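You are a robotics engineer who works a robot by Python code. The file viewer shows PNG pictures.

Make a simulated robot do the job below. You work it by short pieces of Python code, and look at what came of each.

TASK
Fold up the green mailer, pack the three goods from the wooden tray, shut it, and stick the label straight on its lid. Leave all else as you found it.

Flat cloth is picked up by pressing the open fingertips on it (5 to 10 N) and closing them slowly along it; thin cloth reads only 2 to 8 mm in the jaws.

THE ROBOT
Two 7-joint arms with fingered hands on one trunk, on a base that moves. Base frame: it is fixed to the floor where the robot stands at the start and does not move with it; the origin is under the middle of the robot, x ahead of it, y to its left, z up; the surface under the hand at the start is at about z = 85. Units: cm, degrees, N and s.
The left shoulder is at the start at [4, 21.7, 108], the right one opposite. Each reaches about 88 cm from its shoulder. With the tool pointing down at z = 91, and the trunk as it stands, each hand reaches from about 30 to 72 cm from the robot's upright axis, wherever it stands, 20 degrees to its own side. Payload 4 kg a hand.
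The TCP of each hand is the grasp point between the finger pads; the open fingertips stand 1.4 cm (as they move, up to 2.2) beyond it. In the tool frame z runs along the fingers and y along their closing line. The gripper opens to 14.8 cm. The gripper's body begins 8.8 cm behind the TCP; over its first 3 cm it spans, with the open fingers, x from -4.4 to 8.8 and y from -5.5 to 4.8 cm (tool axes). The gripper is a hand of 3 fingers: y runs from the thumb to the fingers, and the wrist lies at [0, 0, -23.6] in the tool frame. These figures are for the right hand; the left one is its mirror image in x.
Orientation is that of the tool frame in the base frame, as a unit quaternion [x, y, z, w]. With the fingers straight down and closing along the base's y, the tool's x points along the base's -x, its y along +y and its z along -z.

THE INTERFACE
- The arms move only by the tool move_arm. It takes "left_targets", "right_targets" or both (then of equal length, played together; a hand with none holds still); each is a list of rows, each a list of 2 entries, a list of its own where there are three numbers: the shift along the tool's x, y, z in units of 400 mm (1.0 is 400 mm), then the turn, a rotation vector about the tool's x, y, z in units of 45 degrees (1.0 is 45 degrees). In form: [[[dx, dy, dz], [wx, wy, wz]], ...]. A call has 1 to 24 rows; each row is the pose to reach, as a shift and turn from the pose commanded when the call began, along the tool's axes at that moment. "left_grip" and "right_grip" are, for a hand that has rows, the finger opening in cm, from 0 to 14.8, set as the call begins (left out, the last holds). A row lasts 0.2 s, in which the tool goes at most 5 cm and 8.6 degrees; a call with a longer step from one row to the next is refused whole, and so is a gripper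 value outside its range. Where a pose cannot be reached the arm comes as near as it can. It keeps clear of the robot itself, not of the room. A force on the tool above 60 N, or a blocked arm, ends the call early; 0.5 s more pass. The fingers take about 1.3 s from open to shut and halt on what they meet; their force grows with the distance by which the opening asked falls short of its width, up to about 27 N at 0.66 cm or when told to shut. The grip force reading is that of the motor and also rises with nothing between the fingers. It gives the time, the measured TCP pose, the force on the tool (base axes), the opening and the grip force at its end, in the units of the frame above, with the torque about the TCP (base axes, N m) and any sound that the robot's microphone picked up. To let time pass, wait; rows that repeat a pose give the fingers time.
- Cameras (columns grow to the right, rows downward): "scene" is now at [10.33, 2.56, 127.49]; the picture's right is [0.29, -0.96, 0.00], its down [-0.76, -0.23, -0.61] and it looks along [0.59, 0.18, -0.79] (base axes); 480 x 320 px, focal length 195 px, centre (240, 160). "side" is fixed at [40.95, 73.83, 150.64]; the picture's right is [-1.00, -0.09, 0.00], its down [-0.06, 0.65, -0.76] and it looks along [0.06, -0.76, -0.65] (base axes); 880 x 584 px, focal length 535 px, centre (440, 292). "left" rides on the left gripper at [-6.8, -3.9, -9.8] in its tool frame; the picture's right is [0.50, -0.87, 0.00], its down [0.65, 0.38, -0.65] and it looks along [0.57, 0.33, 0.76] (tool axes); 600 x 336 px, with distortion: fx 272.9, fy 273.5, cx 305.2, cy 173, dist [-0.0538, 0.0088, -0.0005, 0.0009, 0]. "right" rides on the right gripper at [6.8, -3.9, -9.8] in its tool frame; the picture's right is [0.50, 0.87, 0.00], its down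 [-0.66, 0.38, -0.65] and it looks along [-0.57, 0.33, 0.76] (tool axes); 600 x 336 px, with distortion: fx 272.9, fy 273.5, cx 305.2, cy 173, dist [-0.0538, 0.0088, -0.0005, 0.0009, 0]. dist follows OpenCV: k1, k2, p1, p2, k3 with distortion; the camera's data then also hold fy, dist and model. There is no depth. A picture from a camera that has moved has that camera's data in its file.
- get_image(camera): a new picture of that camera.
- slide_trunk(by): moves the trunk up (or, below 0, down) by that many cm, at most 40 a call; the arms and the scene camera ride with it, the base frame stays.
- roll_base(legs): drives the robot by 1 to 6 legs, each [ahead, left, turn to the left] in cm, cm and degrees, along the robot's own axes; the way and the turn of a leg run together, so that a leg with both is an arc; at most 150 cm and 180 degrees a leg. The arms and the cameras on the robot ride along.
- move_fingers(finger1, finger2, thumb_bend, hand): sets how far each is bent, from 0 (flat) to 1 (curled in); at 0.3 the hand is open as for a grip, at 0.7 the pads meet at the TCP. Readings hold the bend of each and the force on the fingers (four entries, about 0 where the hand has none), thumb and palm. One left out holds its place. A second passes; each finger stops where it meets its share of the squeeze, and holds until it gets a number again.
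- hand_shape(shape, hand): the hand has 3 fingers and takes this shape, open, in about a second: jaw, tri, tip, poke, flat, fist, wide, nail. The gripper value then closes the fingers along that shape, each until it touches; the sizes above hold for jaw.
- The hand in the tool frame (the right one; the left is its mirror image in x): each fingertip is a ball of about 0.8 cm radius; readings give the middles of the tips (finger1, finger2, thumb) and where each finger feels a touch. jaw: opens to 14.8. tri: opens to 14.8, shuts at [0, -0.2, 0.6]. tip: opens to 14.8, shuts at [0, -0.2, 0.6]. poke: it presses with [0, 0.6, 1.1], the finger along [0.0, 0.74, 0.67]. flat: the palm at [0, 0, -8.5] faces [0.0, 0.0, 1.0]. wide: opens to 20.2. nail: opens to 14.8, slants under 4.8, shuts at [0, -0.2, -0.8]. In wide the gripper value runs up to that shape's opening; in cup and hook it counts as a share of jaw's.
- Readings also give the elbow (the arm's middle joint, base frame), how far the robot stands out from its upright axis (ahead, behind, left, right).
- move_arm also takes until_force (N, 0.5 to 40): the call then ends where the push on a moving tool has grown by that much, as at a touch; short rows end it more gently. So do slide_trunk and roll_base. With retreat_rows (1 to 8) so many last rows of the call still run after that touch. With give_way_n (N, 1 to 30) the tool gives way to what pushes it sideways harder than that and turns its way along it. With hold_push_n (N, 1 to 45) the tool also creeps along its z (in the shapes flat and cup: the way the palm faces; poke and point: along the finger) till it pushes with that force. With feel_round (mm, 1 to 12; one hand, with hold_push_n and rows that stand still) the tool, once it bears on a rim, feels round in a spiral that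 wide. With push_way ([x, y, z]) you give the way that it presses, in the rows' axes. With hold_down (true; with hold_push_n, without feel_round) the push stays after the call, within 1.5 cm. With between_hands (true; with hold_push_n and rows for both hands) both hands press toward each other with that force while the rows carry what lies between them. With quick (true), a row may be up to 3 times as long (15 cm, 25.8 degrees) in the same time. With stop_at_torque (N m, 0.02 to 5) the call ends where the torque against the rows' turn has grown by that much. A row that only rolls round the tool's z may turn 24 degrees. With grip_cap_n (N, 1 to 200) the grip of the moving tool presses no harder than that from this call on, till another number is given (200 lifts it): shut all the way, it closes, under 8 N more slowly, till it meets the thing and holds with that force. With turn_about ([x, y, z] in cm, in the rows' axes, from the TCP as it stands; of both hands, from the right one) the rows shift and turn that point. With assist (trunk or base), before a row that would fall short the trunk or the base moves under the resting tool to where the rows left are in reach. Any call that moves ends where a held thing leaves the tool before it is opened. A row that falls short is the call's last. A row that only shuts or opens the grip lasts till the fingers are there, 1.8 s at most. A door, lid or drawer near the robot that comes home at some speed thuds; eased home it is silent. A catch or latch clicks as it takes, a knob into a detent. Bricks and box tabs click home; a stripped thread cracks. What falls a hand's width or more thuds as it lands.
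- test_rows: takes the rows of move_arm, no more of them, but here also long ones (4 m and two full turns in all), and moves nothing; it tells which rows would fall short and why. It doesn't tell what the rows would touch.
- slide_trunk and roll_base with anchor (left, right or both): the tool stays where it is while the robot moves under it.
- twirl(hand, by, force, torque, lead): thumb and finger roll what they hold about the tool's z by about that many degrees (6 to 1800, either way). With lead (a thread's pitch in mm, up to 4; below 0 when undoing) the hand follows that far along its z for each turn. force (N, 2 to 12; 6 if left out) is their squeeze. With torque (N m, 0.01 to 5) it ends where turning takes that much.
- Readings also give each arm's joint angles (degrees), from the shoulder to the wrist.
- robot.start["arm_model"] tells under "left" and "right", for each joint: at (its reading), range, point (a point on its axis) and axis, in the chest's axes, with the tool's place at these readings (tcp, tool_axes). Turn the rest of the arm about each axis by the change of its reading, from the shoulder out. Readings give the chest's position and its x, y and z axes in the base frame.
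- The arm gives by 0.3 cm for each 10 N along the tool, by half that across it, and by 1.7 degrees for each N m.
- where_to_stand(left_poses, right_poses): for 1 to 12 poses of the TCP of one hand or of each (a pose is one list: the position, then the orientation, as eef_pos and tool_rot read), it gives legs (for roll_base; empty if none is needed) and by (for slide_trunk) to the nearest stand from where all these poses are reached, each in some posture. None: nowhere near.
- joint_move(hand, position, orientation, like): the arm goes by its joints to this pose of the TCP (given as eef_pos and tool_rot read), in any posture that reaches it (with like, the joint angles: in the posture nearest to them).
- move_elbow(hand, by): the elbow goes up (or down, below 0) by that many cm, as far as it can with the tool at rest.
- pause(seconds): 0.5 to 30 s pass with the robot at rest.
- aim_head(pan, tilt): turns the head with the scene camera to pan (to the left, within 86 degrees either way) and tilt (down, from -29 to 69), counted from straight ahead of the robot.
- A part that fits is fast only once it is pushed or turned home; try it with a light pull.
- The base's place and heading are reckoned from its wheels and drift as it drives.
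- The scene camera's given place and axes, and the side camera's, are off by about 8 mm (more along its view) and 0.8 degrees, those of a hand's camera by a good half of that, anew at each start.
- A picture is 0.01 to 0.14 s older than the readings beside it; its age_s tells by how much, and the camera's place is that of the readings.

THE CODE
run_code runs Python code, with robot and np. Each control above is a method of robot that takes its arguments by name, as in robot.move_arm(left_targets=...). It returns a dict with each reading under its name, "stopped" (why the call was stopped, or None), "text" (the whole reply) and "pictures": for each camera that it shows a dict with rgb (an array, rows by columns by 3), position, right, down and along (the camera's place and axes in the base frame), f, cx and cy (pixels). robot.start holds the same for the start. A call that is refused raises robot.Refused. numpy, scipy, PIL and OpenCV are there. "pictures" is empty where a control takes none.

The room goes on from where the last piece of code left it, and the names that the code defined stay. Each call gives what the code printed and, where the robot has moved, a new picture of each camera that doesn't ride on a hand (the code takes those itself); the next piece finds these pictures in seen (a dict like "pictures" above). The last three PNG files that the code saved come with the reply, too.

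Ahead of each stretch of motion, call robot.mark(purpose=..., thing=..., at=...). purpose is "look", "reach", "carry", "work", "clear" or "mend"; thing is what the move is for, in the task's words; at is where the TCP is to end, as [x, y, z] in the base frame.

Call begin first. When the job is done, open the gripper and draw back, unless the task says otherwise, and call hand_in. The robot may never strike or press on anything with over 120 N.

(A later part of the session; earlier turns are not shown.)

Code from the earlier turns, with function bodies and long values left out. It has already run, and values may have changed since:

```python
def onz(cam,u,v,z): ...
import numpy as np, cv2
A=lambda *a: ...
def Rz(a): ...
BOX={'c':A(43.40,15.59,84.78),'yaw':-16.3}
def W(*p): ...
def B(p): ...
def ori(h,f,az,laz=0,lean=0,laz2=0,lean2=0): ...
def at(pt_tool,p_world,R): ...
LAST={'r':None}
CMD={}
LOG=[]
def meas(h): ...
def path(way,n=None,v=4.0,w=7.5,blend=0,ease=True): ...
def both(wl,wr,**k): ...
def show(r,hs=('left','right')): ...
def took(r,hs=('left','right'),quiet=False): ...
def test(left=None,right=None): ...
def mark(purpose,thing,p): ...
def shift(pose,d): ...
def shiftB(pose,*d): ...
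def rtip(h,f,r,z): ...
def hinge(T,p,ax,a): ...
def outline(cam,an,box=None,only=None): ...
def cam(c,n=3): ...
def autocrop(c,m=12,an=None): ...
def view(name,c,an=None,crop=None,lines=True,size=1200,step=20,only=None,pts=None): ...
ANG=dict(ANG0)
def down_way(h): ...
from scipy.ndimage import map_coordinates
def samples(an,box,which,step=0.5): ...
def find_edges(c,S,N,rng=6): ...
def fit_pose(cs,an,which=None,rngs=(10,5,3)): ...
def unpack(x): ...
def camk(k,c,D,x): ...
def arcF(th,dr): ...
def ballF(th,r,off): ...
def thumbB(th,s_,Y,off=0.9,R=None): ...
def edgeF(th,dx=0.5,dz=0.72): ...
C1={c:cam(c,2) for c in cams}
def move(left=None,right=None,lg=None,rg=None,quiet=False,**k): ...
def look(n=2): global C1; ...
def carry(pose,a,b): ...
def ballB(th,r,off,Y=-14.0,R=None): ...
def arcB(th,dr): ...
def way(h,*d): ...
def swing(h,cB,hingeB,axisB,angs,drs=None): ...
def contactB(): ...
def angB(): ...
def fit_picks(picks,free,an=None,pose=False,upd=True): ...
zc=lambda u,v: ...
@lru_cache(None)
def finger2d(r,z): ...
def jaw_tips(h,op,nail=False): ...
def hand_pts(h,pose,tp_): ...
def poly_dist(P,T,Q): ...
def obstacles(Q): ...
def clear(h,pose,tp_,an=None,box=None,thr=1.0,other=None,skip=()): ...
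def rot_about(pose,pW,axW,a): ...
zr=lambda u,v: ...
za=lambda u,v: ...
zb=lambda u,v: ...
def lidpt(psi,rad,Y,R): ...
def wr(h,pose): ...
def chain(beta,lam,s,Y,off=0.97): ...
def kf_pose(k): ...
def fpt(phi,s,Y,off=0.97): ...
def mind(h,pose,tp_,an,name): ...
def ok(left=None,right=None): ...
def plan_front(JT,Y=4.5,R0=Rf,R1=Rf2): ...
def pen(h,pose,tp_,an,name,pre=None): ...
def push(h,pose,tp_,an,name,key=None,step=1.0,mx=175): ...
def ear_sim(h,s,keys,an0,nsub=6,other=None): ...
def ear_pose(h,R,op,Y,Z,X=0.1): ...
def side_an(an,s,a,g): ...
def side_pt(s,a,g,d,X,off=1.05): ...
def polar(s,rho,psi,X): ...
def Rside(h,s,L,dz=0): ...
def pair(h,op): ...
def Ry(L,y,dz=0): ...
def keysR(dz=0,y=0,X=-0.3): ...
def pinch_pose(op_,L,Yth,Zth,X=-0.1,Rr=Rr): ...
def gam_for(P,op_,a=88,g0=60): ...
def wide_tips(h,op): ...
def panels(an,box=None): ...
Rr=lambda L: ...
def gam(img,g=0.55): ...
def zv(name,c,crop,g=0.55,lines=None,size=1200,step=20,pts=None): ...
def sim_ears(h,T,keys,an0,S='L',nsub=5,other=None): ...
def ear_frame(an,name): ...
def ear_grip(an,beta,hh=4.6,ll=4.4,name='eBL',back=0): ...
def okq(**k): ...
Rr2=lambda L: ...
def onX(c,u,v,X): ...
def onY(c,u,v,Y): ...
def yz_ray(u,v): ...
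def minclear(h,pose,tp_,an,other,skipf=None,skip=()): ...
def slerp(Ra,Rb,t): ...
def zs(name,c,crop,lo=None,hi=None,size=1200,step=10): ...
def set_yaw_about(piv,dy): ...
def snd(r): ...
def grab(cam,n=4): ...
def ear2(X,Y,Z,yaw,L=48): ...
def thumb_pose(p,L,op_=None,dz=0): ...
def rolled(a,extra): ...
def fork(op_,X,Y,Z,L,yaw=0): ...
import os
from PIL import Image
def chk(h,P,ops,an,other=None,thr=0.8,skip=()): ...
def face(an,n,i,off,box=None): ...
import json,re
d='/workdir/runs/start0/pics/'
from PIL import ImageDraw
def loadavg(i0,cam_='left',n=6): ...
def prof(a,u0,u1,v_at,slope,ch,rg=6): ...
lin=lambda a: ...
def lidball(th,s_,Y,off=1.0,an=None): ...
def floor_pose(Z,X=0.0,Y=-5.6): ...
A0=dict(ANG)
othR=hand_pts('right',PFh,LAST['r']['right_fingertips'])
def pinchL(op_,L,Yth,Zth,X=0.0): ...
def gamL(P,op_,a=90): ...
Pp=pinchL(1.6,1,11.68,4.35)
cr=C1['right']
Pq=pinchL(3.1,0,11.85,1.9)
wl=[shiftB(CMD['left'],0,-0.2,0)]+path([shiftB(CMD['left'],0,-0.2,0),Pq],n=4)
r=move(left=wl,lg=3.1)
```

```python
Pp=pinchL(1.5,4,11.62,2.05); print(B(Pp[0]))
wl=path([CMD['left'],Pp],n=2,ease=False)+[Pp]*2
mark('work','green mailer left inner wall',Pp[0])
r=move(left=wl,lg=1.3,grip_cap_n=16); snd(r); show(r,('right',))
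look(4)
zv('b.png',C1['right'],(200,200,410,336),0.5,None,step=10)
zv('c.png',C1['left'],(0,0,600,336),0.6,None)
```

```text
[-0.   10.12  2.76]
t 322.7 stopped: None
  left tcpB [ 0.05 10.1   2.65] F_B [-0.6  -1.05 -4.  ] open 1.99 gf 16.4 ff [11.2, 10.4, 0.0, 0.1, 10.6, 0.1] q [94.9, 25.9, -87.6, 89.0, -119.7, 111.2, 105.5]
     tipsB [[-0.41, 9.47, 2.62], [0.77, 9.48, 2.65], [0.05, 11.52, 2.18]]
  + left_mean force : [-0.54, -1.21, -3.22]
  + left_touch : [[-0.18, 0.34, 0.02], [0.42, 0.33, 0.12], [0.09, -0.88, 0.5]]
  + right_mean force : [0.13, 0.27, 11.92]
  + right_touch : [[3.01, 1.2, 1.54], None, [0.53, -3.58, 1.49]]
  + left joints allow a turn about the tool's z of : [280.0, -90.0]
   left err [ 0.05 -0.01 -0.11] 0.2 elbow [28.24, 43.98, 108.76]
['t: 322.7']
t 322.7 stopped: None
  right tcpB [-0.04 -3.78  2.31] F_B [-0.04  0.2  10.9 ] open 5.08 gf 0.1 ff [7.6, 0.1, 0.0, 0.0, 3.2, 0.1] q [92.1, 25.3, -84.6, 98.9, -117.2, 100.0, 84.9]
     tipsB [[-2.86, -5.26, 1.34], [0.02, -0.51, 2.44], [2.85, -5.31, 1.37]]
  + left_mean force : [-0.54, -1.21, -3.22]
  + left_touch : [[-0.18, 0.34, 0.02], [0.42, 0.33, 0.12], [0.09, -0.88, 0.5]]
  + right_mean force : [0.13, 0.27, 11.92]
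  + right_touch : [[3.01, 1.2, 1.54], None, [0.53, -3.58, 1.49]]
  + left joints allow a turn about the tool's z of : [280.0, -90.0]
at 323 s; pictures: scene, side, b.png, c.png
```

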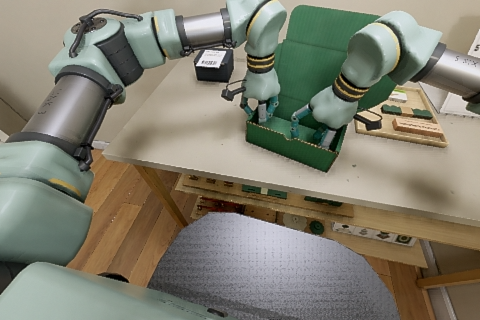

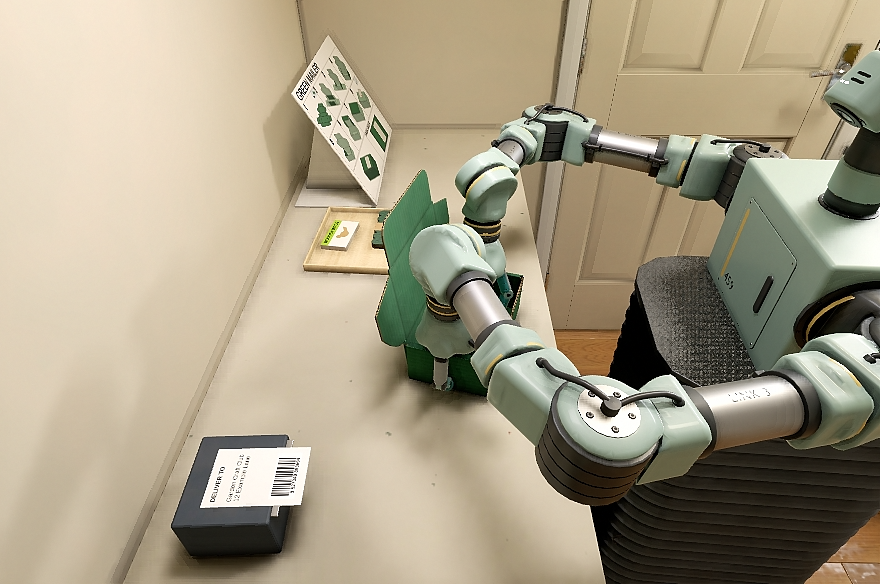

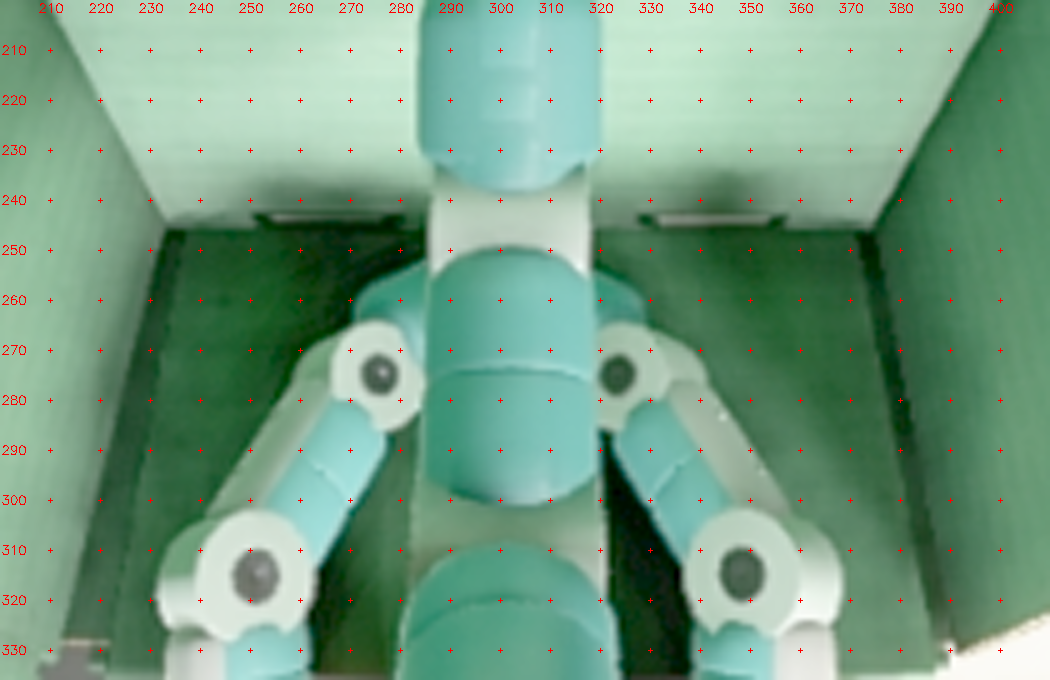

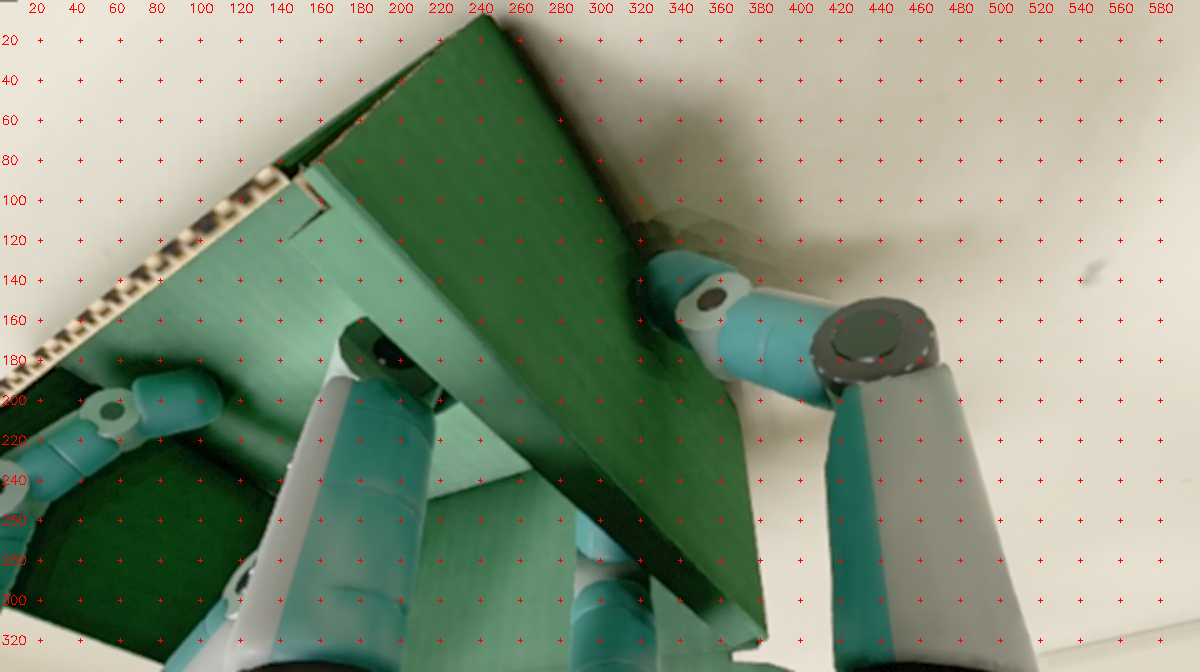

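```python
Pd_=pinchL(1.5,-7,11.62,1.6); print(B(Pd_[0]),B(Pd_[0]+Pd_[1]@pair('left',1.5)),B(CMD['left'][0]+CMD['left'][1]@pair('left',1.5)),clear('left',Pd_,wide_tips('left',1.5),side_an(A0,1,90,180),thr=0.6,other=othR))
wl=path([CMD['left'],Pd_],n=6,ease=False)+[Pd_]
mark('work','green mailer left inner wall',Pd_[0])
r=move(left=wl); snd(r); show(r,('right',))
look(4)
zv('b.png',C1['right'],(200,200,410,336),0.5,None,step=10)
zv('c.png',C1['left'],(0,0,600,336),0.6,None)
```

```text
[ 0.   10.01  2.01] [-0.    9.31  1.32] [-0.    9.3   2.21] f0_tip/iL -0.2 f1_tip/iL -0.2 f2_tip/oL -0.1 f0_dist/iL 0.1 f1_dist/iL 0.1 f0_tip/base 0.1 f1_tip/base 0.1 f2_tip/eFL 0.2 f2_tip/eBL 0.2 f0_tip/eFL 0.2 f1_tip/eBL 0.2 f2_dist/oL 0.3 f0_dist/base 0.4 f1_dist/base 0.4 f0_tip/oL 0.5 f1_tip/oL 0.5 f0_tip/table 0.5 f1_tip/table 0.5 f0_dist/eFL 0.5 f1_dist/eBL 0.5 f2_tip/iL 0.5 f2_dist/eFL 0.5 f2_dist/eBL 0.6
t 324.4 stopped: None
  left tcpB [0.3  9.98 2.39] F_B [-2.43 -1.54  5.3 ] open 1.84 gf 16.1 ff [0.0, 0.0, 0.0, 0.1, 12.5, 0.0] q [98.9, 20.3, -94.6, 88.2, -124.4, 115.7, 107.2]
     tipsB [[-0.07, 9.5, 2.2], [1.07, 9.42, 2.28], [0.24, 11.57, 2.03]]
  + left_touch : [None, None, [0.08, -0.98, 0.38]]
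  + right_touch : [[3.02, 1.27, 1.56], None, [0.51, -3.65, 1.45]]
  + left joints allow a turn about the tool's z of : [280.0, -90.0]
   left err [ 0.3  -0.03  0.38] 0.2 elbow [29.46, 40.66, 111.3]
['t: 324.4']
t 324.4 stopped: None
  right tcpB [-0.05 -3.78  2.3 ] F_B [ 0.99  1.13 10.9 ] open 4.99 gf 0.0 ff [8.1, 0.0, 0.0, 0.1, 2.7, 0.0] q [92.0, 25.3, -84.6, 98.9, -117.4, 99.9, 85.0]
     tipsB [[-2.87, -5.26, 1.31], [0.01, -0.52, 2.44], [2.84, -5.31, 1.37]]
  + left_touch : [None, None, [0.08, -0.98, 0.38]]
  + right_touch : [[3.02, 1.27, 1.56], None, [0.51, -3.65, 1.45]]
  + left joints allow a turn about the tool's z of : [280.0, -90.0]
at 324 s; pictures: scene, side, b.png, c.png
```

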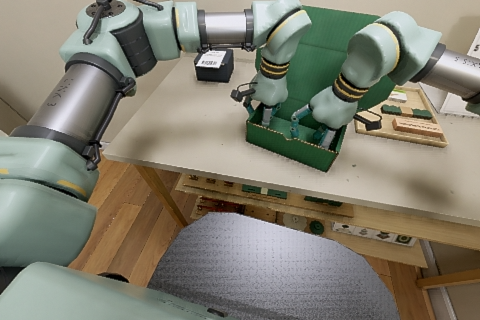

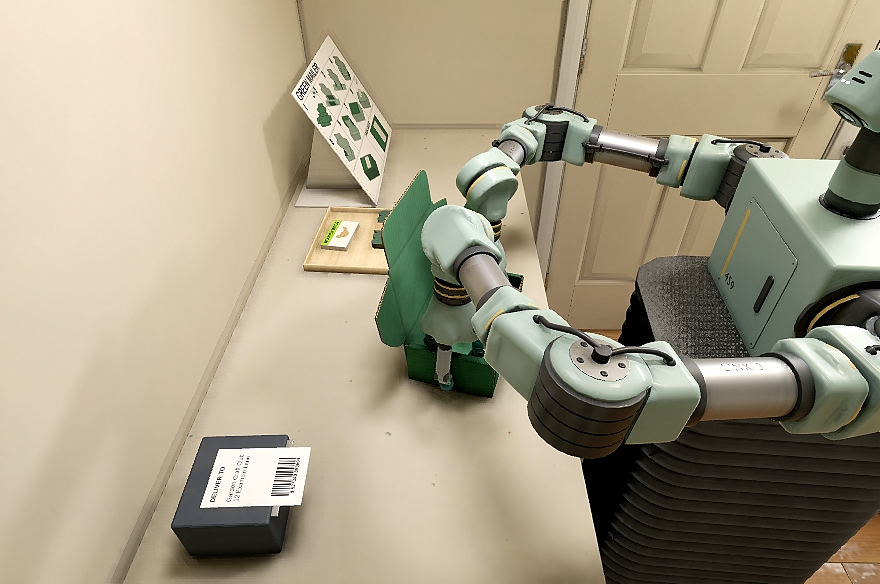

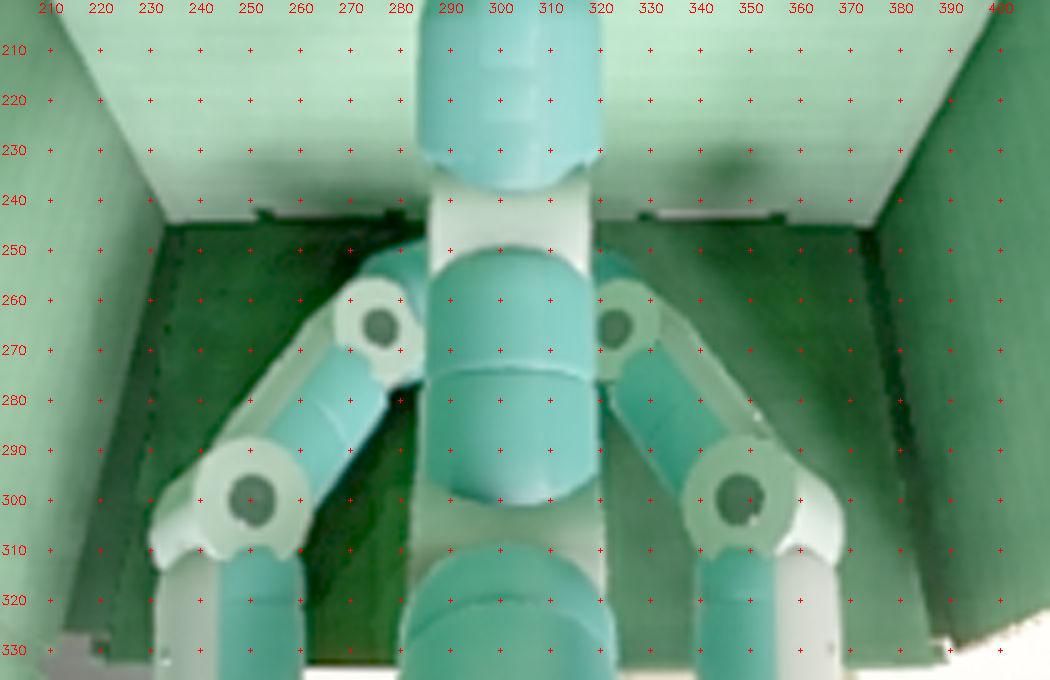

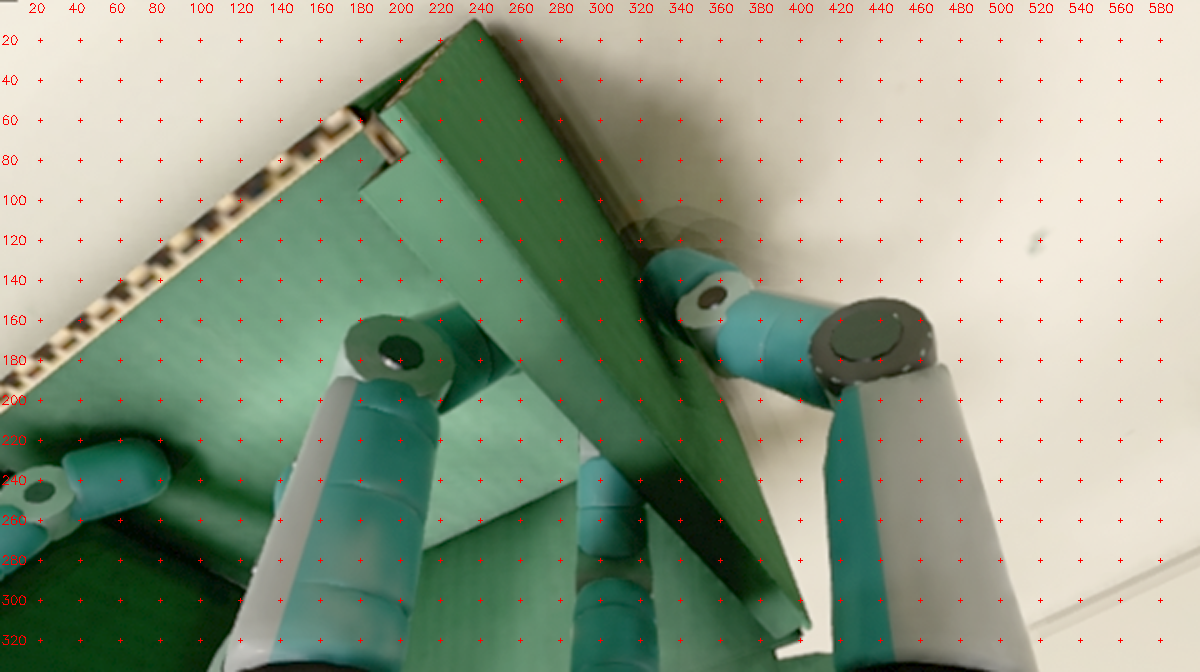

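```python
a_prev=C1['right']['rgb'].astype(float)
Pd2=pinchL(1.5,-11,11.62,1.2)
wl=path([CMD['left'],Pd2],n=4,ease=False)+[Pd2]
mark('work','green mailer left inner wall',Pd2[0])
r=move(left=wl); snd(r); show(r,('right',))
look(4)
zv('b.png',C1['right'],(200,200,410,336),0.5,None,step=10)
zv('c.png',C1['left'],(0,0,600,336),0.6,None)
a_n=C1['right']['rgb'].astype(float)
for a in (a_prev,a_n): print(prof(a,334,352,243,0,0,4).round(0),prof(a,360,370,243,0,1,4).round(0))
```

```text
t 325.6 stopped: None
  left tcpB [0.23 9.93 2.19] F_B [-2.83 -1.11 14.1 ] open 1.84 gf 15.9 ff [0.1, 0.1, 0.0, 0.1, 15.0, 0.1] q [100.0, 18.1, -97.2, 87.7, -126.0, 117.2, 107.5]
     tipsB [[-0.14, 9.46, 1.97], [0.97, 9.34, 1.99], [0.17, 11.53, 1.94]]
  + left_touch : [None, None, [-0.04, -1.01, 0.41]]
  + right_touch : [[2.97, 1.16, 1.49], None, [0.51, -3.64, 1.44]]
  + left joints allow a turn about the tool's z of : [280.0, -80.0]
   left err [ 0.23 -0.06  0.7 ] 0.4 elbow [29.59, 39.19, 111.76]
['t: 325.6']
t 325.6 stopped: None
  right tcpB [-0.03 -3.94  2.21] F_B [ 0.8   2.01 10.2 ] open 5.01 gf 0.1 ff [7.6, 0.0, 0.0, 0.0, 2.5, 0.0] q [92.0, 25.3, -84.6, 98.8, -117.4, 99.9, 84.9]
     tipsB [[-2.86, -5.42, 1.22], [0.02, -0.68, 2.35], [2.86, -5.47, 1.28]]
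  + left_touch : [None, None, [-0.04, -1.01, 0.41]]
  + right_touch : [[2.97, 1.16, 1.49], None, [0.51, -3.64, 1.44]]
  + left joints allow a turn about the tool's z of : [280.0, -80.0]
[37. 38. 38. 39. 41. 44. 54. 64. 47. 30. 16.  3.  3.  3.  3.  4.  4.] [96. 94. 91. 89. 86. 84. 80. 77. 73. 69. 58. 47. 33. 20. 18. 17. 18.]
[32. 33. 33. 34. 35. 36. 43. 50. 36. 23. 12.  2.  2.  2.  2.  2.  2.] [83. 82. 81. 80. 79. 78. 77. 75. 73. 71. 51. 30. 21. 12. 13. 14. 15.]
at 326 s; pictures: scene, side, b.png, c.png
```

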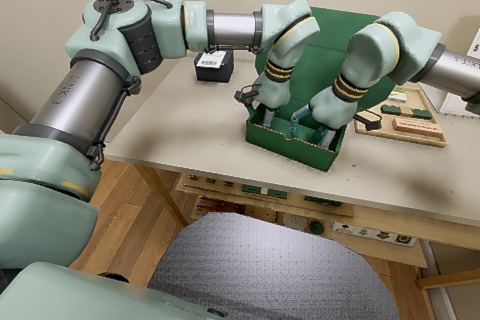

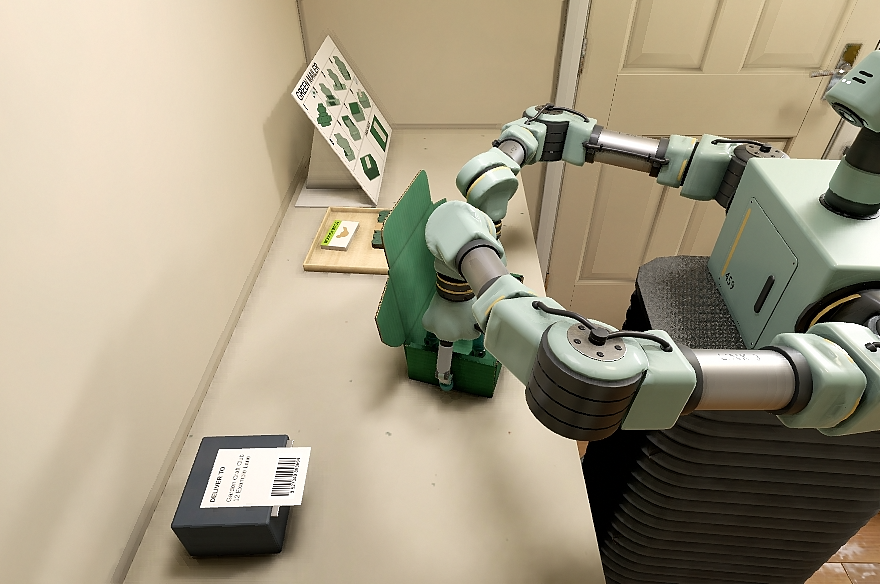

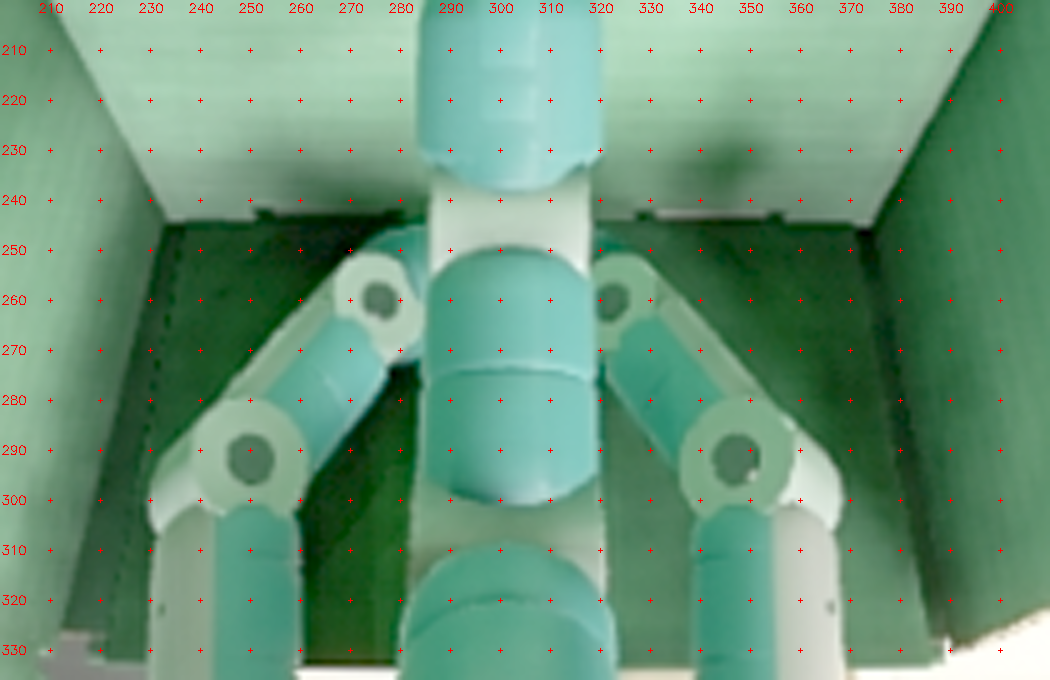

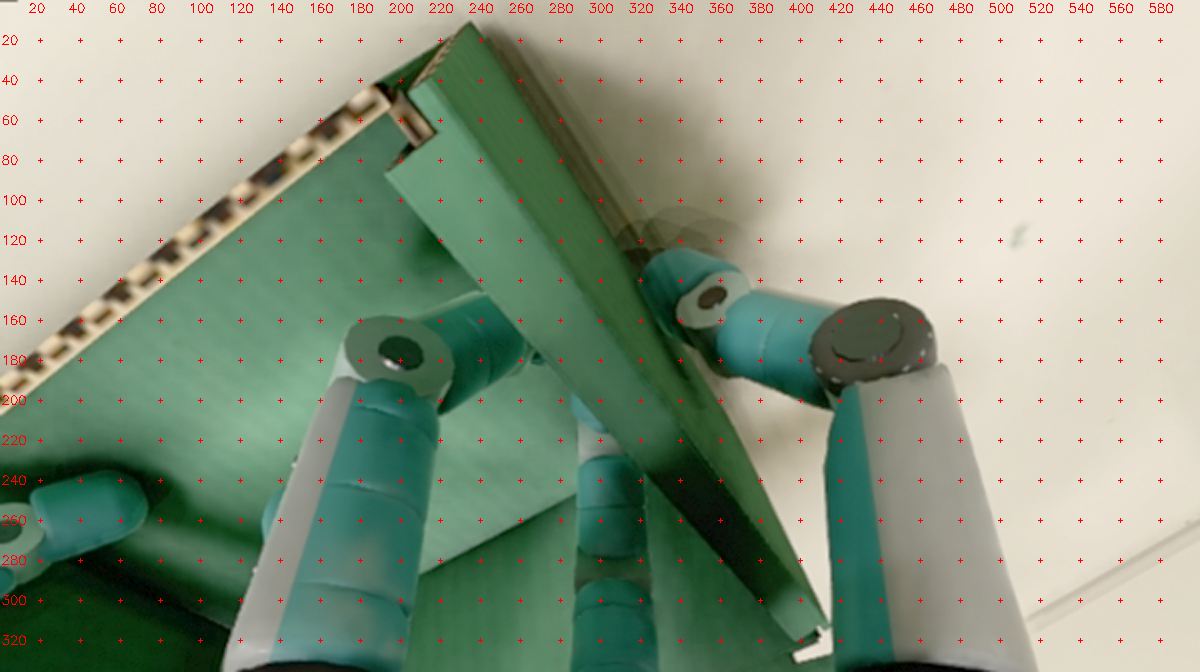

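```python
look(10); a_n=C1['right']['rgb'].astype(float)
print('L notch',prof(a_n,328.5,330.6,243,0,1,4).round(0)); print('L notch',prof(a_n,354.5,356.6,243,0,1,4).round(0)); print('L between',prof(a_n,322,326,243,0,1,4).round(0)); print('L between',prof(a_n,359,365,243,0,1,4).round(0))
zs('a.png',C1['right'],(318,232,378,256),0,160,step=5)
fs=sorted(os.listdir(d))
idx=sorted([(int(f.split('_')[0]),f) for f in fs if f.endswith('left.json')])
last=None
for i,f in idx:
    if i<1540: continue
    j=json.load(open(d+f)); p=tuple(np.round(j['position'],2).tolist())
    if p!=last: print(i,p)
    last=p
```

```text
L notch [88. 87. 86. 85. 76. 67. 51. 35. 27. 20. 23. 26. 30. 33. 35. 38. 38.]
L notch [74. 73. 72. 72. 68. 64. 49. 33. 24. 16. 14. 12. 13. 14. 15. 16. 17.]
L between [79. 74. 70. 66. 66. 65. 65. 65. 64. 62. 49. 36. 36. 36. 38. 40. 42.]
L between [78. 77. 76. 74. 73. 72. 71. 69. 67. 65. 46. 28. 20. 12. 13. 13. 14.]
1542 (34.81, 16.16, 98.56)
1556 (34.82, 16.15, 98.55)
1574 (34.84, 16.17, 98.72)
1622 (34.83, 16.13, 98.76)
1633 (34.72, 16.16, 98.73)
1651 (34.84, 15.84, 98.79)
1672 (34.61, 17.53, 104.3)
1681 (45.64, 17.48, 105.13)
1690 (39.88, 40.91, 101.75)
1703 (42.78, 47.3, 92.55)
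1711 (41.49, 42.36, 93.15)
1719 (41.51, 42.34, 93.14)
1733 (41.52, 42.3, 93.09)
1749 (38.58, 27.48, 102.19)
1759 (38.58, 28.09, 102.42)
1768 (37.7, 23.62, 100.38)
1784 (37.71, 24.21, 99.33)
1802 (37.77, 24.24, 99.72)
1820 (37.7, 24.32, 99.71)
1834 (37.77, 23.63, 97.33)
1848 (38.1, 24.9, 97.02)
1866 (37.53, 22.91, 97.53)
1884 (37.49, 22.16, 97.49)
at 326 s; pictures: a.png
```

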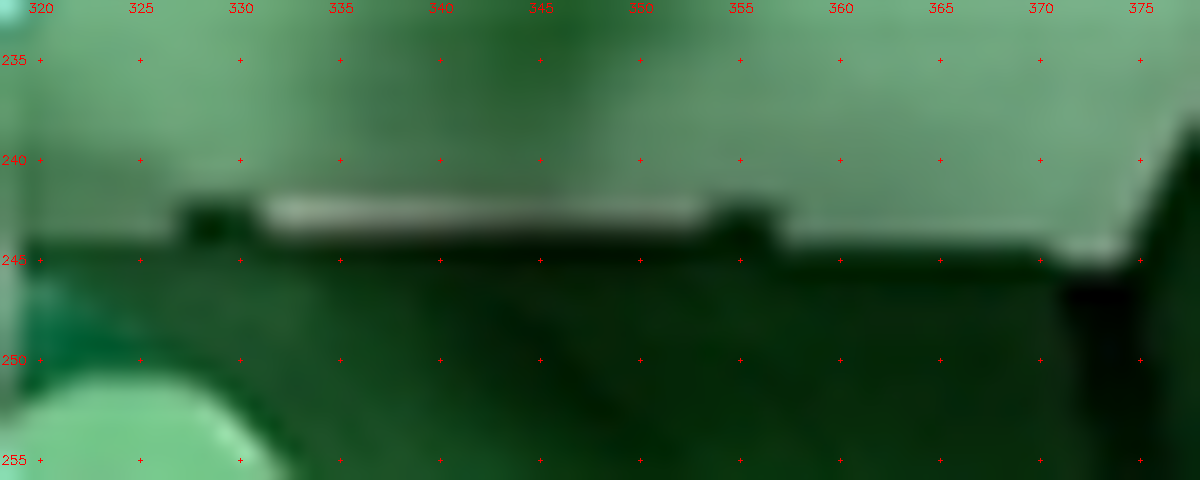

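```python
tiles=[]
for i in (1574,1633,1651,1672):
    a,n=loadavg(i,n=8)
    crop=(272,119,332,144) if i<1672 else (262,92,322,117)
    b_=(np.clip(a/200,0,1))**0.55*255
    im=Image.fromarray(b_.astype(np.uint8)).crop(crop); im=im.resize((600,250),Image.BICUBIC); ImageDraw.Draw(im).text((5,5),'%d n=%d'%(i,n),fill=(255,0,0)); tiles.append(im)
    if i<1672:
        g=a[...,1]
        def edge(u,v0):
            ts=np.arange(-5,5.01,0.1); p=map_coordinates(g,[v0+ts-0.5,np.full_like(ts,u-0.5)],order=1); mid=(p[10:20].mean()*0.9+p[-20:].mean())/2
            k=np.where(p<mid)[0][0]; return v0+ts[k]
        us=np.arange(278.5,400,2.0); e=np.array([edge(u,135.5-0.19*(u-277)) for u in us])
        base=np.polyfit(us[(us>315)&(us<358)],e[(us>315)&(us<358)],1)
        print(i,np.round(e-np.polyval(base,us),1).tolist())
M=Image.new('RGB',(1200,500))
for k,t in enumerate(tiles): M.paste(t,((k%2)*600,(k//2)*250))
M.save('a.png')
```

```text
1574 [-1.5, -1.5, -1.4, -0.1, -0.4, -0.2, 0.0, -0.3, 0.0, -0.3, -0.4, -0.4, -0.4, -0.3, -0.2, -1.2, -1.6, -1.4, -0.2, -0.0, 0.1, 0.1, 0.1, 0.1, 0.1, 0.0, 0.1, -0.5, 0.1, -0.1, -0.1, -0.4, -0.2, 0.0, -0.1, 0.1, -0.0, 0.2, 0.2, 0.2, 0.1, -0.7, -1.7, -1.5, -0.5, -0.7, -0.3, -0.6, -0.5, -0.1, -0.5, -0.2, -0.3, -0.4, -0.6, -1.4, -1.3, 0.4, 0.5, 0.4, 0.6]
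1633 [-1.3, -1.2, -0.1, 0.1, -0.1, 0.3, -0.1, 0.2, -0.3, -0.4, -0.6, -0.4, -0.4, -0.4, -0.5, -1.5, -1.5, -0.3, -0.4, 0.0, 0.0, 0.1, 0.1, -0.1, 0.2, -0.1, 0.1, -0.3, -0.0, -0.2, -0.1, 0.1, -0.1, -0.0, 0.0, 0.1, 0.1, 0.2, -0.0, -0.1, -0.4, -1.5, -1.7, -1.6, -0.6, -0.7, -0.5, -0.6, -0.4, -0.8, -0.4, -0.7, -0.4, -0.9, -0.6, -1.6, -0.3, 0.1, 0.2, 0.1, 0.1]
1651 [-1.2, -1.1, -0.5, -0.4, -0.3, -0.2, -0.4, -0.2, -0.5, -0.1, -0.4, -0.2, -0.5, -0.1, -0.6, -1.1, -0.8, -0.4, -0.5, 0.0, 0.2, 0.3, 0.3, 0.1, 0.1, -0.0, 0.2, -0.5, -0.0, -0.5, -0.2, -0.7, -0.3, -0.3, 0.0, 0.1, 0.1, 0.3, 0.4, 0.4, 0.3, -0.6, -0.8, -0.8, -0.0, -0.1, -0.1, -0.1, 0.0, -0.2, 0.0, -0.1, 0.2, 0.1, 0.4, -0.7, -0.7, 0.8, 0.9, 0.7, 0.8]
at 326 s; pictures: a.png
```

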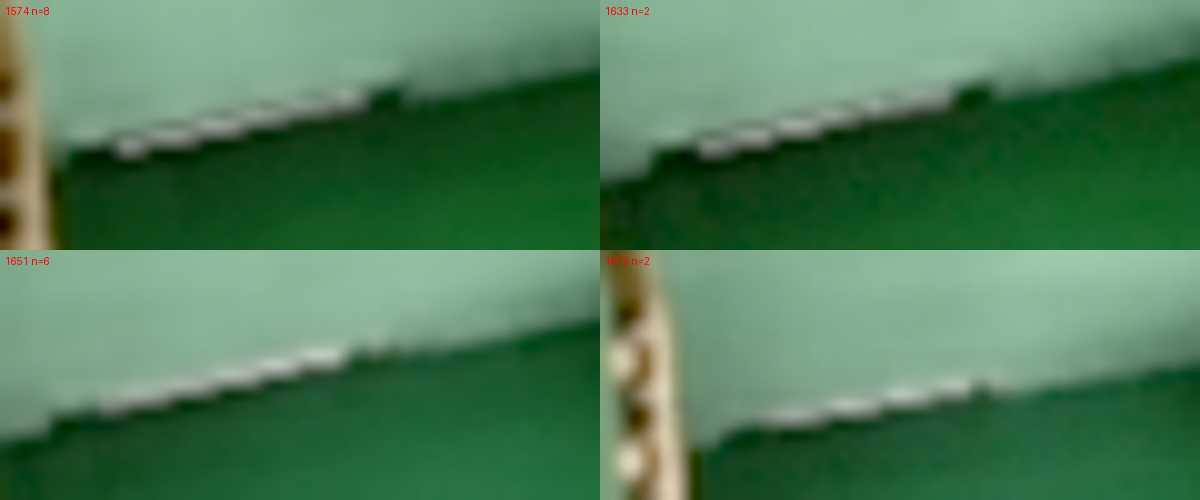

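```python
for l in LOG[-4:]: print(l['t'],np.array(l['left_moment'])@Rz(BOX['yaw']),np.array(l['left_ft_force'])@Rz(BOX['yaw']))
ANG.update(side_an(A0,1,90,180)); ANG.update(sL=80,iL=100)
othL=hand_pts('left',meas('left'),LAST['r']['left_fingertips'])
res=[]
for op_ in (8,10,13):
  T=wide_tips('right',op_)
  for az in (20,40,60,75,90):
    for laz in (180,200,220,240,260):
        for L in (15,25,35):
            R_=ori('right',1,az,laz,L); P=at(T[1],W(-5.0,10.2,8.35),R_)
            N,Q,Rr_=hand_pts('right',P,T)
            dh=(np.linalg.norm(Q[:,None]-othL[1][None],axis=2)-othL[2][None]).min(1)-Rr_
            if dh.min()<0.4: continue
            mc=min((poly_dist(Pn,Tn,Q)-0.125-Rr_)[[not n.startswith('f1_') for n in N]].min() for nm,(Pn,Tn) in panels(ANG).items() if nm in('base','F','oL','iL','sL','eFL'))
            tb=(Q[:,2]-85-Rr_).min()
            res.append((round(min(dh.min(),mc,tb),2),round(dh.min(),2),round(mc,2),op_,az,laz,L,round(wr('right',P),1)))
res.sort(reverse=True)
for x in res[:25]: print(x)
```

```text
321.4 [0.01 0.02 0.01] [ 0.19 -0.88  2.3 ]
322.7 [ 0.09  0.02 -0.01] [-0.6  -1.05 -4.  ]
324.4 [-0.05  0.03  0.02] [-2.43 -1.54  5.3 ]
325.6 [-0.03  0.03 -0.01] [-2.83 -1.11 14.1 ]
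(np.float64(0.78), np.float64(0.78), np.float64(2.71), 13, 90, 220, 25, np.float64(41.0))
(np.float64(0.77), np.float64(0.77), np.float64(1.19), 10, 90, 240, 35, np.float64(39.1))
(np.float64(0.76), np.float64(0.76), np.float64(3.82), 13, 75, 220, 25, np.float64(39.8))
(np.float64(0.69), np.float64(1.13), np.float64(1.93), 13, 90, 220, 35, np.float64(37.4))
(np.float64(0.67), np.float64(0.67), np.float64(0.77), 13, 40, 220, 25, np.float64(39.2))
(np.float64(0.59), np.float64(0.59), np.float64(4.47), 13, 20, 220, 25, np.float64(40.2))
(np.float64(0.57), np.float64(0.57), np.float64(2.49), 10, 75, 240, 35, np.float64(38.1))
(np.float64(0.54), np.float64(0.73), np.float64(0.54), 13, 60, 220, 25, np.float64(39.2))
(np.float64(0.49), np.float64(0.59), np.float64(2.02), 13, 75, 240, 35, np.float64(37.1))
(np.float64(0.49), np.float64(0.49), np.float64(3.79), 13, 75, 200, 35, np.float64(37.6))
(np.float64(0.49), np.float64(0.49), np.float64(1.92), 13, 90, 200, 35, np.float64(38.5))
(np.float64(0.43), np.float64(0.43), np.float64(2.33), 10, 20, 220, 35, np.float64(37.9))
(np.float64(0.4), np.float64(0.4), np.float64(0.47), 13, 60, 240, 25, np.float64(39.4))
(np.float64(0.36), np.float64(1.05), np.float64(3.67), 13, 20, 220, 35, np.float64(36.9))
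(np.float64(0.36), np.float64(0.55), np.float64(0.46), 13, 40, 240, 35, np.float64(35.9))
(np.float64(0.36), np.float64(0.53), np.float64(4.26), 13, 20, 240, 35, np.float64(36.5))
(np.float64(0.36), np.float64(0.48), np.float64(0.52), 13, 60, 200, 35, np.float64(37.3))
(np.float64(0.28), np.float64(1.11), np.float64(2.95), 13, 75, 220, 35, np.float64(36.4))
(np.float64(0.25), np.float64(0.58), np.float64(0.44), 13, 90, 240, 35, np.float64(38.3))
(np.float64(0.18), np.float64(0.45), np.float64(0.18), 13, 40, 200, 35, np.float64(37.8))
(np.float64(0.06), np.float64(1.07), np.float64(0.06), 13, 40, 220, 35, np.float64(35.9))
(np.float64(-0.14), np.float64(1.09), np.float64(-0.14), 13, 60, 220, 35, np.float64(35.8))
(np.float64(-0.35), np.float64(0.57), np.float64(-0.35), 13, 60, 240, 35, np.float64(36.2))
(np.float64(-0.53), np.float64(0.49), np.float64(-0.53), 10, 40, 220, 35, np.float64(37.2))
at 326 s; pictures: none, as the robot has not moved
```

```python
Pd3=(shiftB(CMD['left'],0,0,-0.65)[0],Rside('left',1,-12))
wl=[CMD['left']]+path([CMD['left'],Pd3],n=4,ease=False)
mark('work','green mailer left inner wall',Pd3[0])
r=move(left=wl,lg=0.0,grip_cap_n=27); snd(r); show(r,('right',))
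if not r['stopped']: CMD['left']=Pd3
look(6)
zv('b.png',C1['right'],(200,200,410,336),0.5,None,step=10)
zv('c.png',C1['left'],(0,0,600,336),0.6,None)
a_n=C1['right']['rgb'].astype(float)
print('L notch',prof(a_n,354.5,356.6,243,0,1,4).round(0)); print('L between',prof(a_n,359,365,243,0,1,4).round(0))
```

```text
t 327.0 stopped: None
  left tcpB [0.14 9.87 1.97] F_B [-1.47  1.12 23.3 ] open 1.87 gf 27.2 ff [0.0, 0.0, 0.1, 0.1, 27.5, 0.0] q [100.0, 17.9, -97.5, 87.9, -126.5, 117.1, 108.1]
     tipsB [[-0.25, 9.29, 1.77], [0.79, 9.3, 1.77], [0.1, 11.47, 1.96]]
  + left_touch : [None, None, [0.03, -0.96, 0.4]]
  + right_touch : [[2.97, 1.21, 1.5], None, [0.49, -3.58, 1.55]]
  + left joints allow a turn about the tool's z of : [290.0, -80.0]
  + heard : click, click
   left err [ 0.14 -0.11  1.13] 0.9 elbow [29.71, 39.4, 111.54]
['t: 327.0', 'heard: click, click']
t 327.0 stopped: None
  right tcpB [-0.05 -3.95  2.21] F_B [ 0.67  1.17 10.6 ] open 5.01 gf 0.1 ff [7.7, 0.0, 0.0, 0.1, 2.4, 0.0] q [91.9, 25.3, -84.6, 98.7, -117.4, 99.8, 84.7]
     tipsB [[-2.88, -5.38, 1.31], [-0.0, -0.68, 2.34], [2.84, -5.47, 1.28]]
  + left_touch : [None, None, [0.03, -0.96, 0.4]]
  + right_touch : [[2.97, 1.21, 1.5], None, [0.49, -3.58, 1.55]]
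  + left joints allow a turn about the tool's z of : [290.0, -80.0]
  + heard : click, click
L notch [69. 69. 68. 67. 64. 62. 48. 34. 25. 16. 13. 10. 10. 10. 11. 12. 13.]
L between [76. 74. 73. 72. 71. 70. 69. 67. 65. 63. 45. 26. 18.  9. 10. 11. 12.]
at 327 s; pictures: scene, side, b.png, c.png
```

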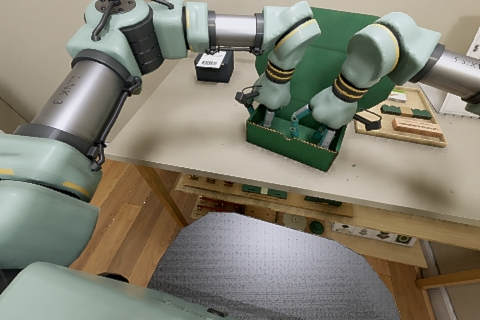

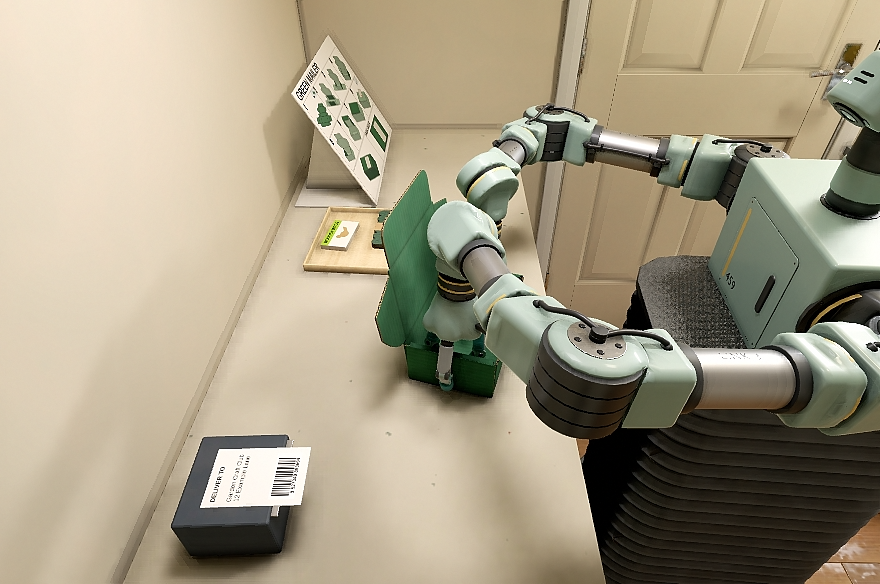

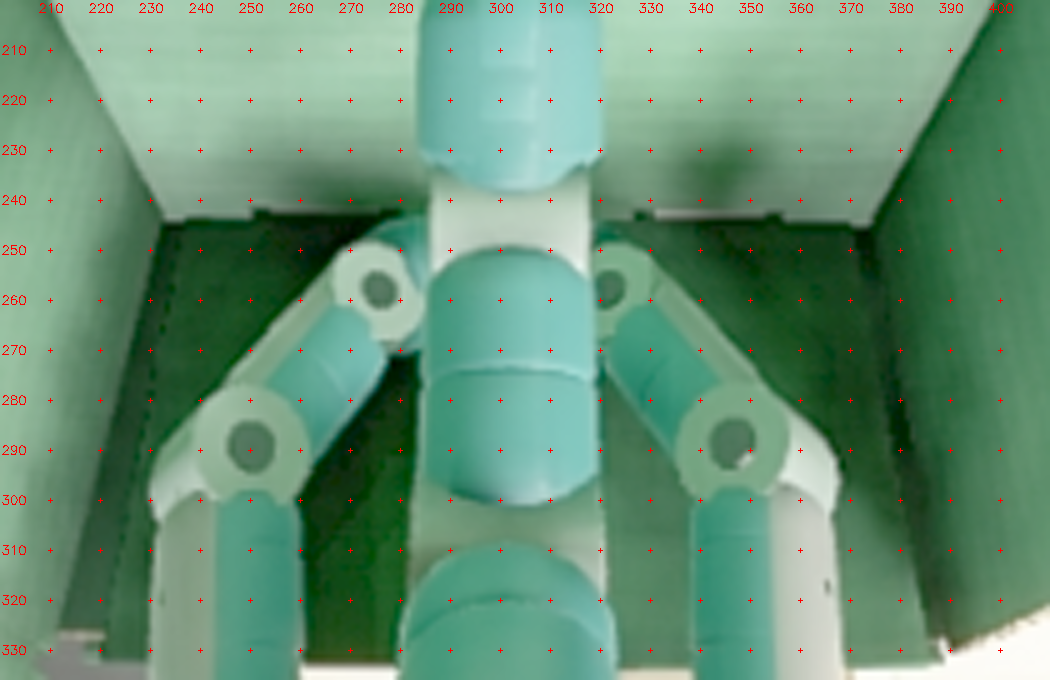

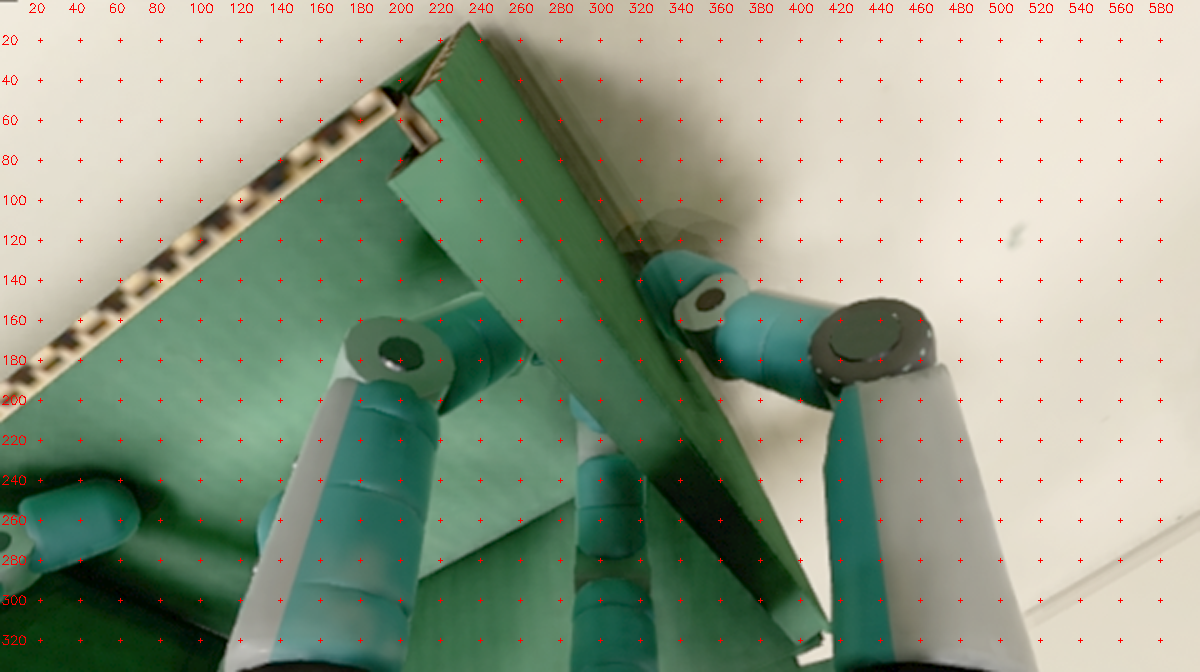

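```python
look(8)
zv('a.png',C1['side'],(295,195,435,285),0.8,None,step=10)
zv('b.png',C1['scene'],(350,75,460,155),0.8,None,step=10)
import pickle
C0_=pickle.load(open('/workdir/runs/start0/C0.pkl','rb')); print(C0_.keys() if hasattr(C0_,'keys') else type(C0_))
idx=sorted([(int(f.split('_')[0]),f) for f in os.listdir(d) if f.endswith('right.json')])
last=None;cand=[]
for i,f in idx:
    j=json.load(open(d+f)); p=tuple(np.round(j['position'],1).tolist())
    if p!=last:
        v=A(61,-22,87)-np.array(j['position']); c=v@np.array(j['along'])
        if c>0:
            u_=305+273*(v@np.array(j['right']))/c; v_=173+273*(v@np.array(j['down']))/c
            if 60<u_<540 and 20<v_<316: cand.append((i,p,round(u_),round(v_)))
    last=p
print(cand)
```

```text
dict_keys(['scene', 'side', 'left', 'right'])
[]
at 327 s; pictures: a.png, b.png
```

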